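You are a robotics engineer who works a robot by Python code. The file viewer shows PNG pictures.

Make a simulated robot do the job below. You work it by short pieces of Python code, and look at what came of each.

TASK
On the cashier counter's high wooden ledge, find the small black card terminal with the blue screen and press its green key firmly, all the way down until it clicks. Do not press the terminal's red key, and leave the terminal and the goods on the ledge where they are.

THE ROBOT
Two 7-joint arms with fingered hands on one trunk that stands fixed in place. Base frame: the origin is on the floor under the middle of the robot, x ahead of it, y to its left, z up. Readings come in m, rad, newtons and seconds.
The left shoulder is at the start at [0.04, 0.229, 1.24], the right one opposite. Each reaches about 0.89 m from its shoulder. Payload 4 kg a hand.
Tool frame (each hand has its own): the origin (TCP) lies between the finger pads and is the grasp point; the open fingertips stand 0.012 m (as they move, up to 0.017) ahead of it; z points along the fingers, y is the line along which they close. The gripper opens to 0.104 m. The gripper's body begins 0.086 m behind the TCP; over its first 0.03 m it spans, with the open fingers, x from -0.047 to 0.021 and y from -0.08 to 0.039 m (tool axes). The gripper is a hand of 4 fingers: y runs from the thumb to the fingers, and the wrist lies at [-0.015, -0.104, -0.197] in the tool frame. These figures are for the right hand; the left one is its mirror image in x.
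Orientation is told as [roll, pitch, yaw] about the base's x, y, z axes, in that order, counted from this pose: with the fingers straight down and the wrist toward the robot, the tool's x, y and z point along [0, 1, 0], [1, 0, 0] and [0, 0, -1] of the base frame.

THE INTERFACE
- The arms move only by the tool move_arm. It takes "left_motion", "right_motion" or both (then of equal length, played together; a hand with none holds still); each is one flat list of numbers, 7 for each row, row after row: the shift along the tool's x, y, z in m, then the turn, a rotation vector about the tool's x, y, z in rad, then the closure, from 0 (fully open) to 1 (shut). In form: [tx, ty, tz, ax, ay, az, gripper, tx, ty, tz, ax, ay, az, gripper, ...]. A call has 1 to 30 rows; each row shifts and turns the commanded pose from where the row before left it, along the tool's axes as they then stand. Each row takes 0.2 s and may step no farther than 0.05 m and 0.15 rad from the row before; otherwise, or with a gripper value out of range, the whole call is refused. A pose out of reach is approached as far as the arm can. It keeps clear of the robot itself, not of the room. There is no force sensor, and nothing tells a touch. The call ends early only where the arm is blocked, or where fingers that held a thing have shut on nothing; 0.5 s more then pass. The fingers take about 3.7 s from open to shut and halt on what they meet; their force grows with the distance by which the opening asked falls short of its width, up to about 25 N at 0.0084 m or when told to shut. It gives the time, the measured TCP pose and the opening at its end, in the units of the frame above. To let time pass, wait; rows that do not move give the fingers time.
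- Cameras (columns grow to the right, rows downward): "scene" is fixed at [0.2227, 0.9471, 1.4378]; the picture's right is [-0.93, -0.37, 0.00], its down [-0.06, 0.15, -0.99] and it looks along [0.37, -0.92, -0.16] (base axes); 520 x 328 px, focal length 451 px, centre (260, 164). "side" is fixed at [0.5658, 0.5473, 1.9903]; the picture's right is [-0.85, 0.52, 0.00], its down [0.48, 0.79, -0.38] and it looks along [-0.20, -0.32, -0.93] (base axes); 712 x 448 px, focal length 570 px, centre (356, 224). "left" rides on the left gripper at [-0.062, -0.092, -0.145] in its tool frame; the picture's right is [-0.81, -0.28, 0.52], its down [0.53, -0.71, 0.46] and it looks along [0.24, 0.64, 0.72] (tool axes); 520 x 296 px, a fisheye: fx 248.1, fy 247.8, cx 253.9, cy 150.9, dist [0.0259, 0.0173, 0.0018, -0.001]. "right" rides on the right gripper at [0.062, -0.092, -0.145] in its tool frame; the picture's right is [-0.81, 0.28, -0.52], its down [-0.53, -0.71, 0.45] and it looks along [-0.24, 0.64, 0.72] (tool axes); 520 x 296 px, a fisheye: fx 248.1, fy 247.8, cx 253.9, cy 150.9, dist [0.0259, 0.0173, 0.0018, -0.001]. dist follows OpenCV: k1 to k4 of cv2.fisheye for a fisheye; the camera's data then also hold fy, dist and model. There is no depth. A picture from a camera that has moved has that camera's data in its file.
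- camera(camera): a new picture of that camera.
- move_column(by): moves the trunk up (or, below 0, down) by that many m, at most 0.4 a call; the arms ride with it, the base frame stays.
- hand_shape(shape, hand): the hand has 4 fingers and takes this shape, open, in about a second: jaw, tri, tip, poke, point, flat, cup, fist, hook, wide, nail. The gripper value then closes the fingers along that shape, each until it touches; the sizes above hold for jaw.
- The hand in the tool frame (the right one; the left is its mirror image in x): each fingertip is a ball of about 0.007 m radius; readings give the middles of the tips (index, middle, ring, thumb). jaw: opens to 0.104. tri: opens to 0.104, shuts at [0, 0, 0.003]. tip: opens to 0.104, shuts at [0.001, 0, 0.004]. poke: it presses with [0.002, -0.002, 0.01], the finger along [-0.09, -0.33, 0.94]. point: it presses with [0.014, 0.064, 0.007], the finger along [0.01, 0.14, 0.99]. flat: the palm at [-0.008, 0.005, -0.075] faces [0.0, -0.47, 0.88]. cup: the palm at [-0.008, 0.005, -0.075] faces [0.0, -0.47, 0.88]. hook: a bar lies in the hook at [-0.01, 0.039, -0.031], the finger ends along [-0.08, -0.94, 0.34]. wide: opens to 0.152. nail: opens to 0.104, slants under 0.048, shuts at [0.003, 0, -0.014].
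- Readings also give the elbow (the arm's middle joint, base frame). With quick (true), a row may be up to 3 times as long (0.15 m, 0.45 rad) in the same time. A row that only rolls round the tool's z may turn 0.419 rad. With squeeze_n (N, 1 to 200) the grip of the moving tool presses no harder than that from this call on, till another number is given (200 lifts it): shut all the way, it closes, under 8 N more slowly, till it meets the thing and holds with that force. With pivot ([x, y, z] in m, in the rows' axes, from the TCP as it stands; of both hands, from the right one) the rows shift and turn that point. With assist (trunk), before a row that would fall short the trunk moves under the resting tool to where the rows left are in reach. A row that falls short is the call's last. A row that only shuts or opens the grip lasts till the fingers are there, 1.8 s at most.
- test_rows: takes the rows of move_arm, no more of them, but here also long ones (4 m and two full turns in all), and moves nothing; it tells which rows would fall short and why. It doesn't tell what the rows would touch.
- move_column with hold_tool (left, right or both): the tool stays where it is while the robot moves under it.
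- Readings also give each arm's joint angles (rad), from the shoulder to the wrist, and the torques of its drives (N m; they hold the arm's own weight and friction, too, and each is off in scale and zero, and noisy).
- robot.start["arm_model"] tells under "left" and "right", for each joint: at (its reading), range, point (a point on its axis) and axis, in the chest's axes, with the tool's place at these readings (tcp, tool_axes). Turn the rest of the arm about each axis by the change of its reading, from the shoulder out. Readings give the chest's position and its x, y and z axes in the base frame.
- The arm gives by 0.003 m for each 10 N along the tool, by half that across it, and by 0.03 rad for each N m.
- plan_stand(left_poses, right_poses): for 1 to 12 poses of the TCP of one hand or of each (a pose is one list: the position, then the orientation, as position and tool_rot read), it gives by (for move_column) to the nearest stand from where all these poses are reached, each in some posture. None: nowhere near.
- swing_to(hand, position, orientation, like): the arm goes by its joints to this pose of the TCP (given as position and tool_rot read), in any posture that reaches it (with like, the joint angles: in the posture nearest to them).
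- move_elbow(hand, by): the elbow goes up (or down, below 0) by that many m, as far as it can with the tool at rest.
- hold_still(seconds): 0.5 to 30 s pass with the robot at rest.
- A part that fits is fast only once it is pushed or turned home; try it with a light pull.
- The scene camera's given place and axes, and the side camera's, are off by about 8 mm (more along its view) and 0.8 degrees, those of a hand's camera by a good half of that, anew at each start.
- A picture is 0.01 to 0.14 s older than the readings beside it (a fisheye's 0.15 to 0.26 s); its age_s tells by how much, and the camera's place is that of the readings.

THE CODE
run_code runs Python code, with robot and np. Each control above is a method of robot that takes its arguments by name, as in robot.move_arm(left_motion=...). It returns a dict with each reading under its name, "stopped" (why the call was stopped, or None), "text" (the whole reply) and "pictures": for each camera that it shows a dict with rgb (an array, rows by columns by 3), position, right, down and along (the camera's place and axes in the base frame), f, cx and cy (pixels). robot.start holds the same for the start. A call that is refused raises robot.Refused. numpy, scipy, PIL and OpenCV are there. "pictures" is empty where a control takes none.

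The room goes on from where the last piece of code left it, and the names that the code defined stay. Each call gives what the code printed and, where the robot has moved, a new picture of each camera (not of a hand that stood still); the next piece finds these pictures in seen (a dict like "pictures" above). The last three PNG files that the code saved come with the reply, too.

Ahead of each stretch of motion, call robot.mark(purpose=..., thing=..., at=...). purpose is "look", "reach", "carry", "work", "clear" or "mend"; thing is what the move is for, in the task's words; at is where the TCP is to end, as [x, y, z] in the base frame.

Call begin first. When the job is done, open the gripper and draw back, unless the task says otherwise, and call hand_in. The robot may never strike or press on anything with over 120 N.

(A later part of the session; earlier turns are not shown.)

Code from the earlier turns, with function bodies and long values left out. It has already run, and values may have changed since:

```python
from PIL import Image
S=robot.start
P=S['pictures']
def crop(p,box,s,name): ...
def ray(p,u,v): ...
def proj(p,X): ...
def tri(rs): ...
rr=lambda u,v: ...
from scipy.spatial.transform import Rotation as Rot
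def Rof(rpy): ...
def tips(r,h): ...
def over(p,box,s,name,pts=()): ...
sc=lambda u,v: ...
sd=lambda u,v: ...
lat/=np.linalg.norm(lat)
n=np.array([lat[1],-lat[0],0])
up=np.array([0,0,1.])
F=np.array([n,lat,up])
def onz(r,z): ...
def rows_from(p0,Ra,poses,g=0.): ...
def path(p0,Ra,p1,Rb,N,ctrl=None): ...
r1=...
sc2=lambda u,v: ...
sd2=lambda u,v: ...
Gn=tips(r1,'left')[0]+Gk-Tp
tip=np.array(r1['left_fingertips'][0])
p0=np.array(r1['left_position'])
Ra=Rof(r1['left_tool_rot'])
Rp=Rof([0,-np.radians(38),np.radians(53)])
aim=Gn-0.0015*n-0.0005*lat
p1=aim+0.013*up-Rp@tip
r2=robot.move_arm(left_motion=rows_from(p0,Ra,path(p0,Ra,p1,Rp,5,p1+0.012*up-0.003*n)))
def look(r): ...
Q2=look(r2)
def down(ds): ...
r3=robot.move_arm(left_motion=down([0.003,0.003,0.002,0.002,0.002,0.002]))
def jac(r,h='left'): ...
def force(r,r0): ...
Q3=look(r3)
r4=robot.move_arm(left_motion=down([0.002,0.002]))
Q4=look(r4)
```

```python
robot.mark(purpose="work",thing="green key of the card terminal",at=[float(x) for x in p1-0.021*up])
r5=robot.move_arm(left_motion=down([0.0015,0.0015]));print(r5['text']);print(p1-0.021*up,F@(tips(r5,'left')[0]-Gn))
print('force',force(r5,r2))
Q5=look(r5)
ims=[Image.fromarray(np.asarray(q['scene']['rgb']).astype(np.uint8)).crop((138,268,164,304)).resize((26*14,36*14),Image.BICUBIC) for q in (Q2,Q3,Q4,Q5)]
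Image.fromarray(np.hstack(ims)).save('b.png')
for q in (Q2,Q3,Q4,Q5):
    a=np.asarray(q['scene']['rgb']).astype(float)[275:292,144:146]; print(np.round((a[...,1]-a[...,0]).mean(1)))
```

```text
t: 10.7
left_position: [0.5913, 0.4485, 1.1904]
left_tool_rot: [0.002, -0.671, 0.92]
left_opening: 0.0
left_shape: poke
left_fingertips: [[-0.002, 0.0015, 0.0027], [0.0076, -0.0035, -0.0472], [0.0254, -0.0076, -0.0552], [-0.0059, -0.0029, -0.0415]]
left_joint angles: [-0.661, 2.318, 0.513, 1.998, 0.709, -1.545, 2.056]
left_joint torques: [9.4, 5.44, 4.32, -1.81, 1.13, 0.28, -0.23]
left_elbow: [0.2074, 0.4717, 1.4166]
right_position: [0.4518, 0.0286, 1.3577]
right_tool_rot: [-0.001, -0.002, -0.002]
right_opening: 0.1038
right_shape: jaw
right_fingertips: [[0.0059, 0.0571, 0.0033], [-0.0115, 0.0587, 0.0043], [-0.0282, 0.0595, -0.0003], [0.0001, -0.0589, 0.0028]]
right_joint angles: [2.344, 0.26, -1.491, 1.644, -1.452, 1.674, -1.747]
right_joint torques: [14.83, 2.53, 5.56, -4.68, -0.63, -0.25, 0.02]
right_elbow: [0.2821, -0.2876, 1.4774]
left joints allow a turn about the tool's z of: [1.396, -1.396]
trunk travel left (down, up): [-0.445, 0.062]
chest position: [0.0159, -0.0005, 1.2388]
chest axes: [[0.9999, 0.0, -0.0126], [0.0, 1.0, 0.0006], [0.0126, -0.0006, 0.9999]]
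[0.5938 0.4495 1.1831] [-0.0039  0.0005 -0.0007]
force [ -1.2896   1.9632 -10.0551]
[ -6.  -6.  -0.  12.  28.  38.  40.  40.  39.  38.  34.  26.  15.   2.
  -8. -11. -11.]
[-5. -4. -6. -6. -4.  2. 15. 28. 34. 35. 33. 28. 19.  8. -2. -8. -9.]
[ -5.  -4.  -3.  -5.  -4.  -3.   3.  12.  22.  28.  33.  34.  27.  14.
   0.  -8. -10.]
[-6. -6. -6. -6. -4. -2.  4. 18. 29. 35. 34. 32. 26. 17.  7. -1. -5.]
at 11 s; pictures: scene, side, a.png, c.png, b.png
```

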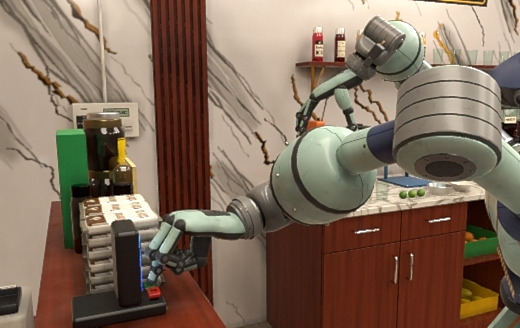

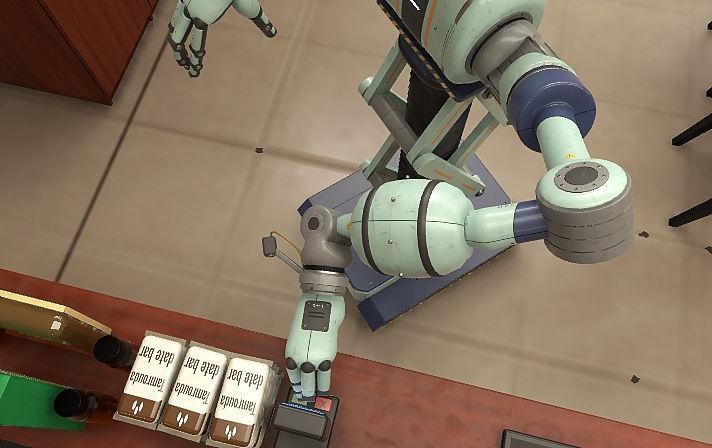

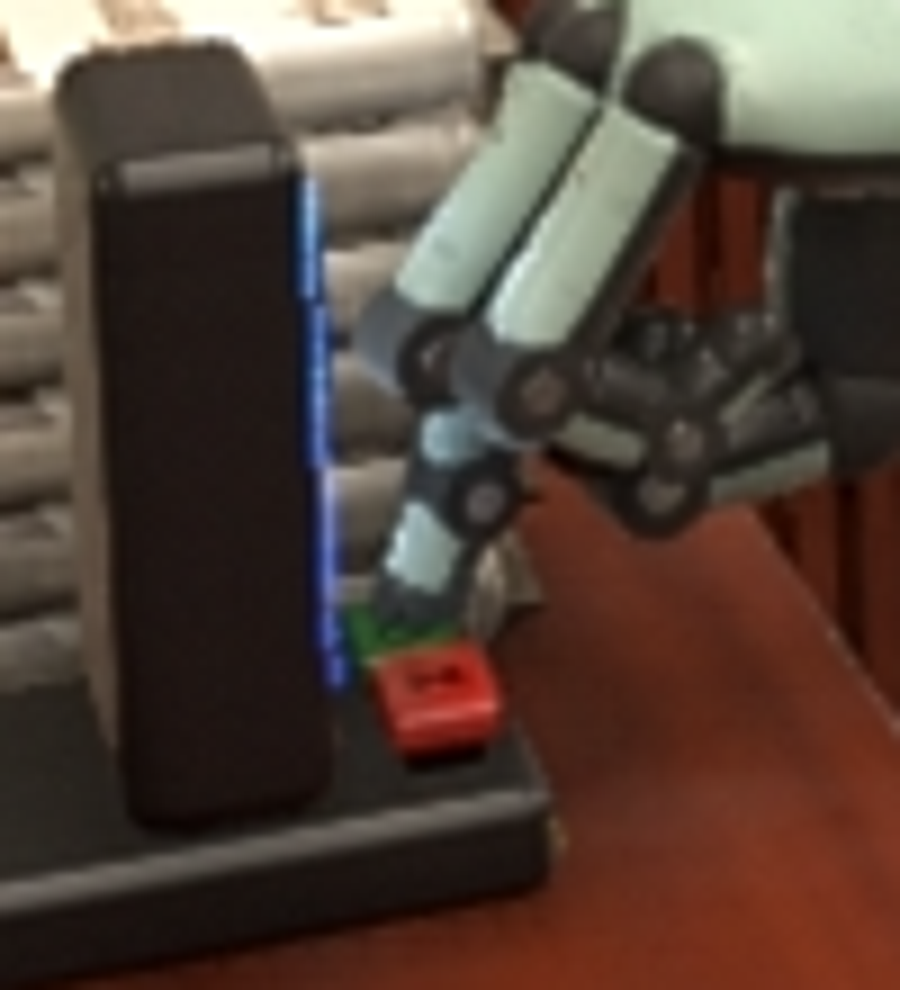

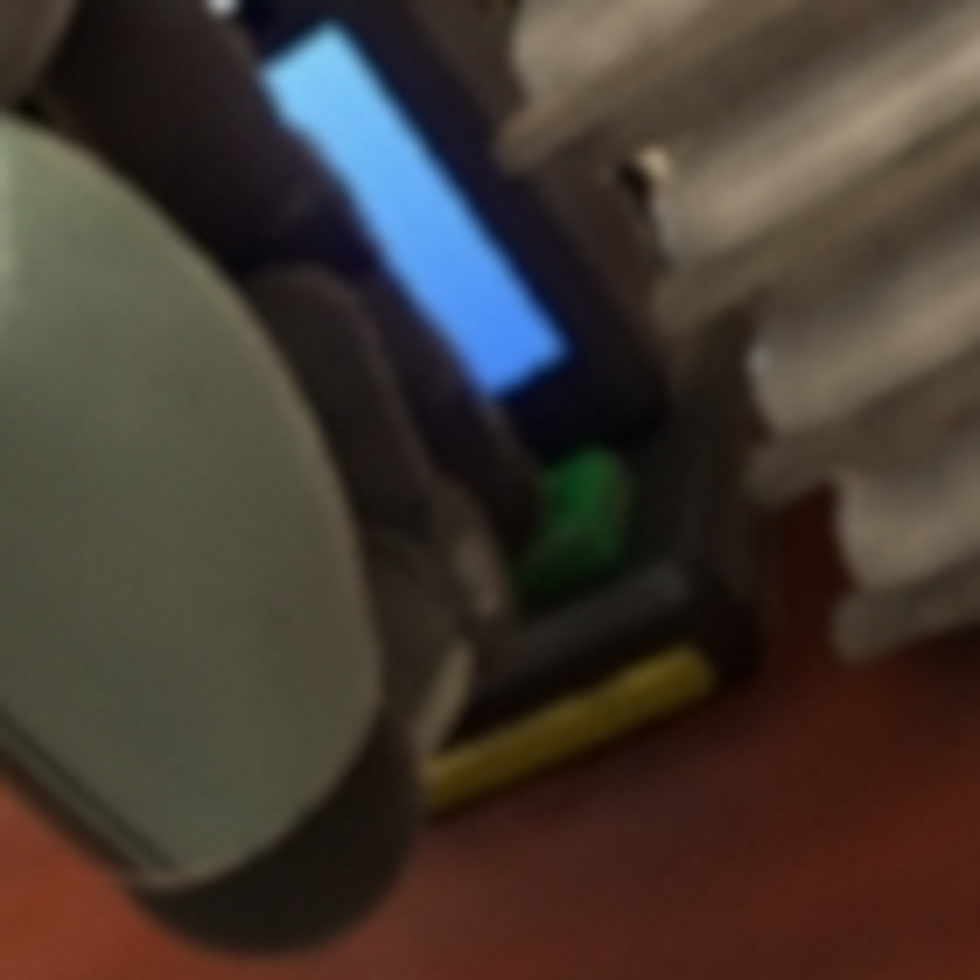

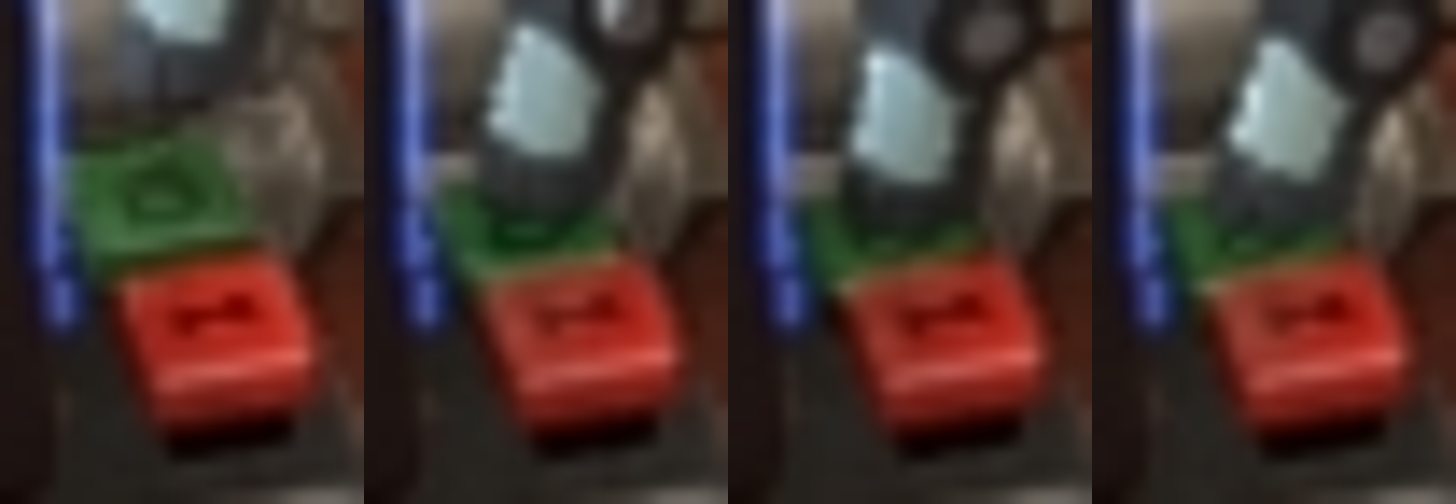

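```python
pc=p1-0.021*up
pa=pc+0.024*up-0.002*n
pe=pc+0.13*up-0.16*n
L=[(pc+0.005*up,Rp),(pc+0.013*up-0.0005*n,Rp),(pa,Rp)]
ctrl=pa+0.06*up-0.02*n
for s in (0.12,0.26,0.42,0.58,0.73,0.86,0.95,1.0):
    L.append(((1-s)**2*pa+2*s*(1-s)*ctrl+s*s*pe,Rp))
rows=rows_from(pc,Rp,L)
t=robot.test_rows(left_motion=rows);print(t['text'])
if 'every row is in reach' in t['text']:
    robot.mark(purpose="clear",thing="green key of the card terminal",at=[float(x) for x in pe])
    r6=robot.move_arm(left_motion=rows);print(r6['text'])
    Q6={k:robot.camera(camera=k)['pictures'][k] for k in ('scene','side','right')}
    def pair(k,box,s,name):
        Image.fromarray(np.hstack([Image.fromarray(np.asarray(q[k]['rgb']).astype(np.uint8)).crop(box).resize(((box[2]-box[0])*s,(box[3]-box[1])*s),Image.BICUBIC) for q in (P,Q6)])).save(name)
    pair('scene',(50,170,190,328),5,'a.png');pair('side',(100,310,360,448),3,'b.png');pair('right',(0,0,100,70),7,'c.png')
```

```text
every row is in reach
left fingertips at the last pose, as now bent (base frame): [[0.484, 0.338, 1.313], [0.455, 0.316, 1.349], [0.437, 0.321, 1.354], [0.469, 0.311, 1.345]]
t: 13.3
left_position: [0.4804, 0.3377, 1.3124]
left_tool_rot: [0.006, -0.665, 0.917]
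left_opening: 0.0
left_shape: poke
left_fingertips: [[-0.0032, -0.0037, 0.0016], [0.0076, -0.0035, -0.0472], [0.0254, -0.0076, -0.0552], [-0.0058, -0.0038, -0.0406]]
left_joint angles: [-0.344, 2.436, 0.757, 2.264, 1.155, -1.843, 2.011]
left_joint torques: [10.01, 6.31, 6.2, -6.06, -0.76, -0.37, -0.08]
left_elbow: [0.1534, 0.436, 1.4903]
right_position: [0.4529, 0.0297, 1.3559]
right_tool_rot: [-0.002, -0.002, -0.002]
right_opening: 0.1038
right_shape: jaw
right_fingertips: [[0.0059, 0.0571, 0.0033], [-0.0115, 0.0587, 0.0043], [-0.0282, 0.0595, -0.0003], [0.0001, -0.0589, 0.0028]]
right_joint angles: [2.344, 0.26, -1.491, 1.644, -1.452, 1.674, -1.747]
right_joint torques: [15.17, 2.81, 5.5, -4.26, -0.67, -0.18, 0.08]
right_elbow: [0.2821, -0.2876, 1.4774]
left joints allow a turn about the tool's z of: [3.84, -0.349]
trunk travel left (down, up): [-0.445, 0.062]
chest position: [0.0168, 0.0001, 1.2388]
chest axes: [[0.9999, -0.0001, -0.0134], [0.0001, 1.0, 0.0001], [0.0134, -0.0001, 0.9999]]
at 13 s; pictures: scene, left, side, a.png, b.png, c.png
```

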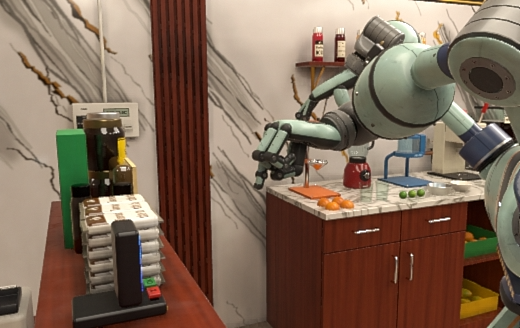

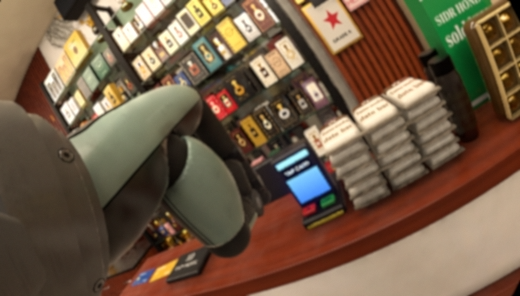

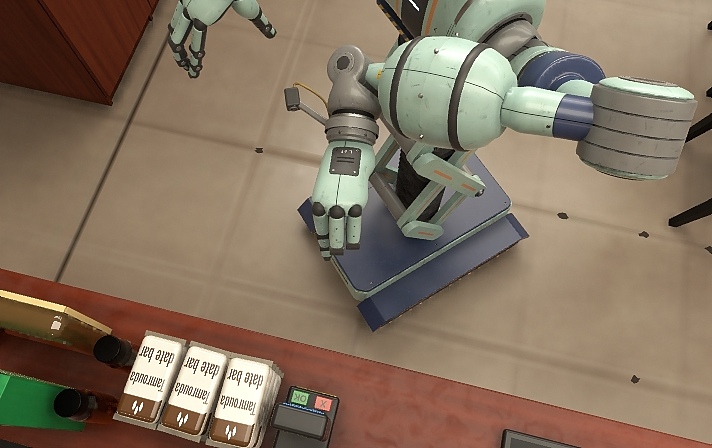

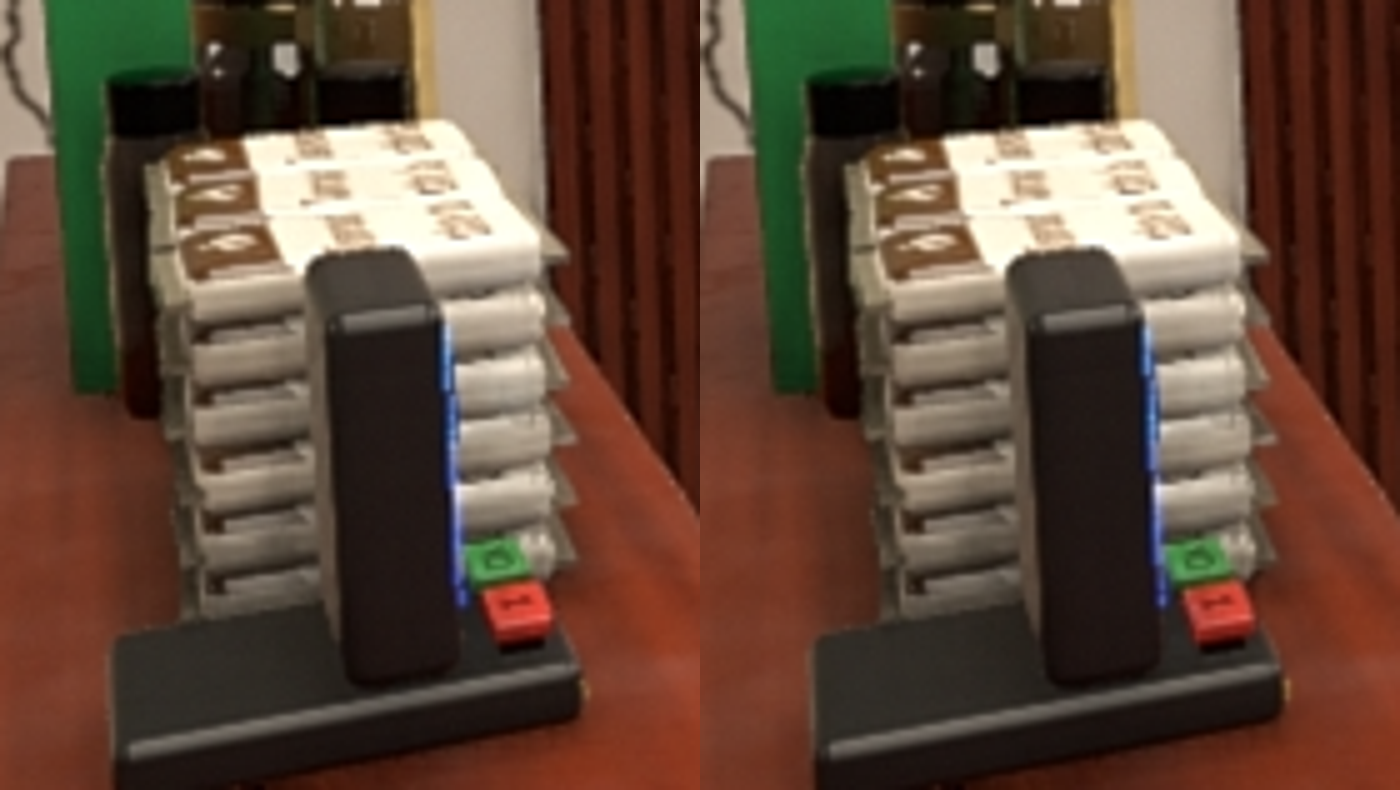

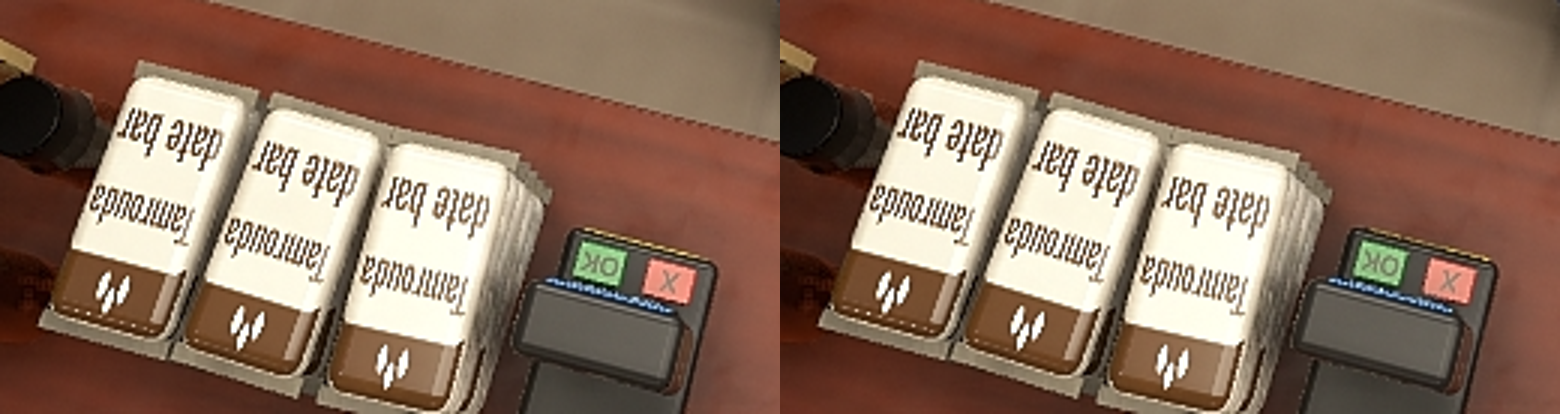

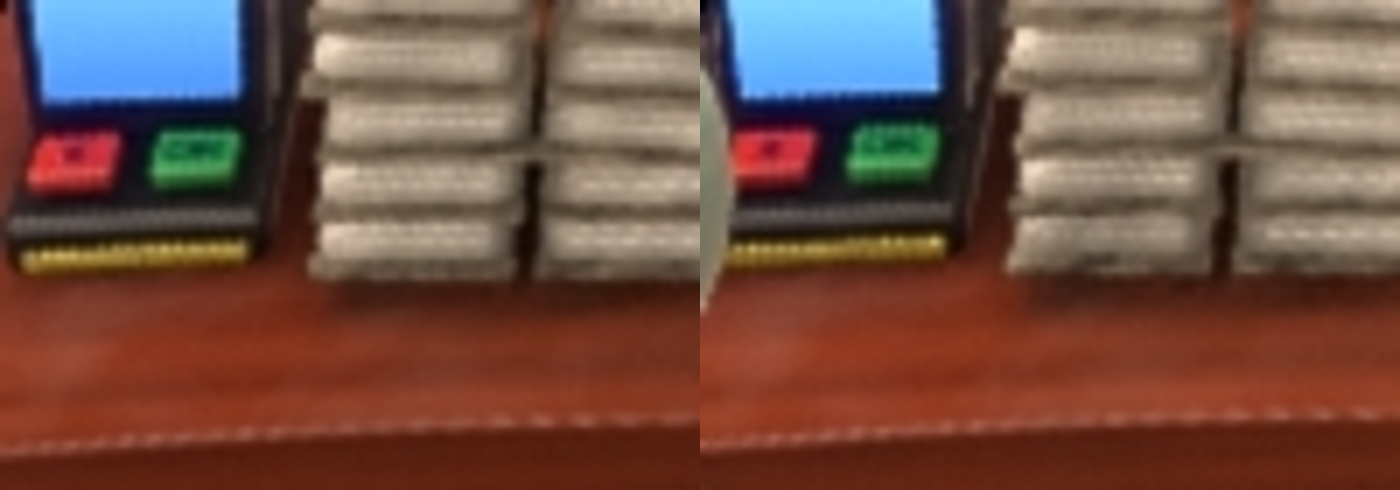

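```python
robot.mark(purpose="clear",thing="green key of the card terminal",at=[float(x) for x in pe])
r7=robot.hand_shape(shape="jaw",hand="left");print(r7['left_opening'],r7['left_position'],r7['stopped'])
```

```text
0.097 [0.4809, 0.3363, 1.313] None
at 14 s; pictures: scene, left, side
```

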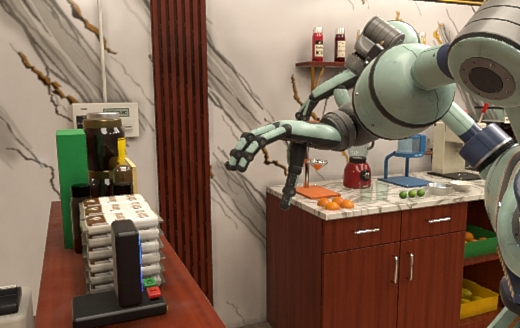

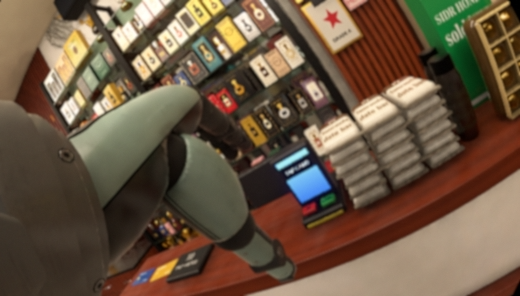

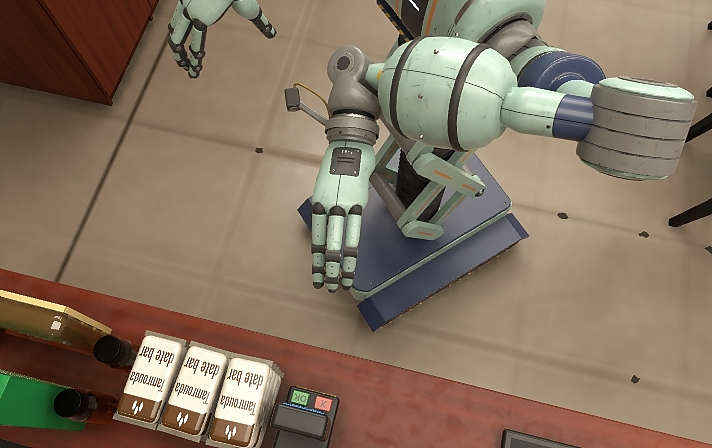

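Request:
hand_in()

```text
Handed in.
```

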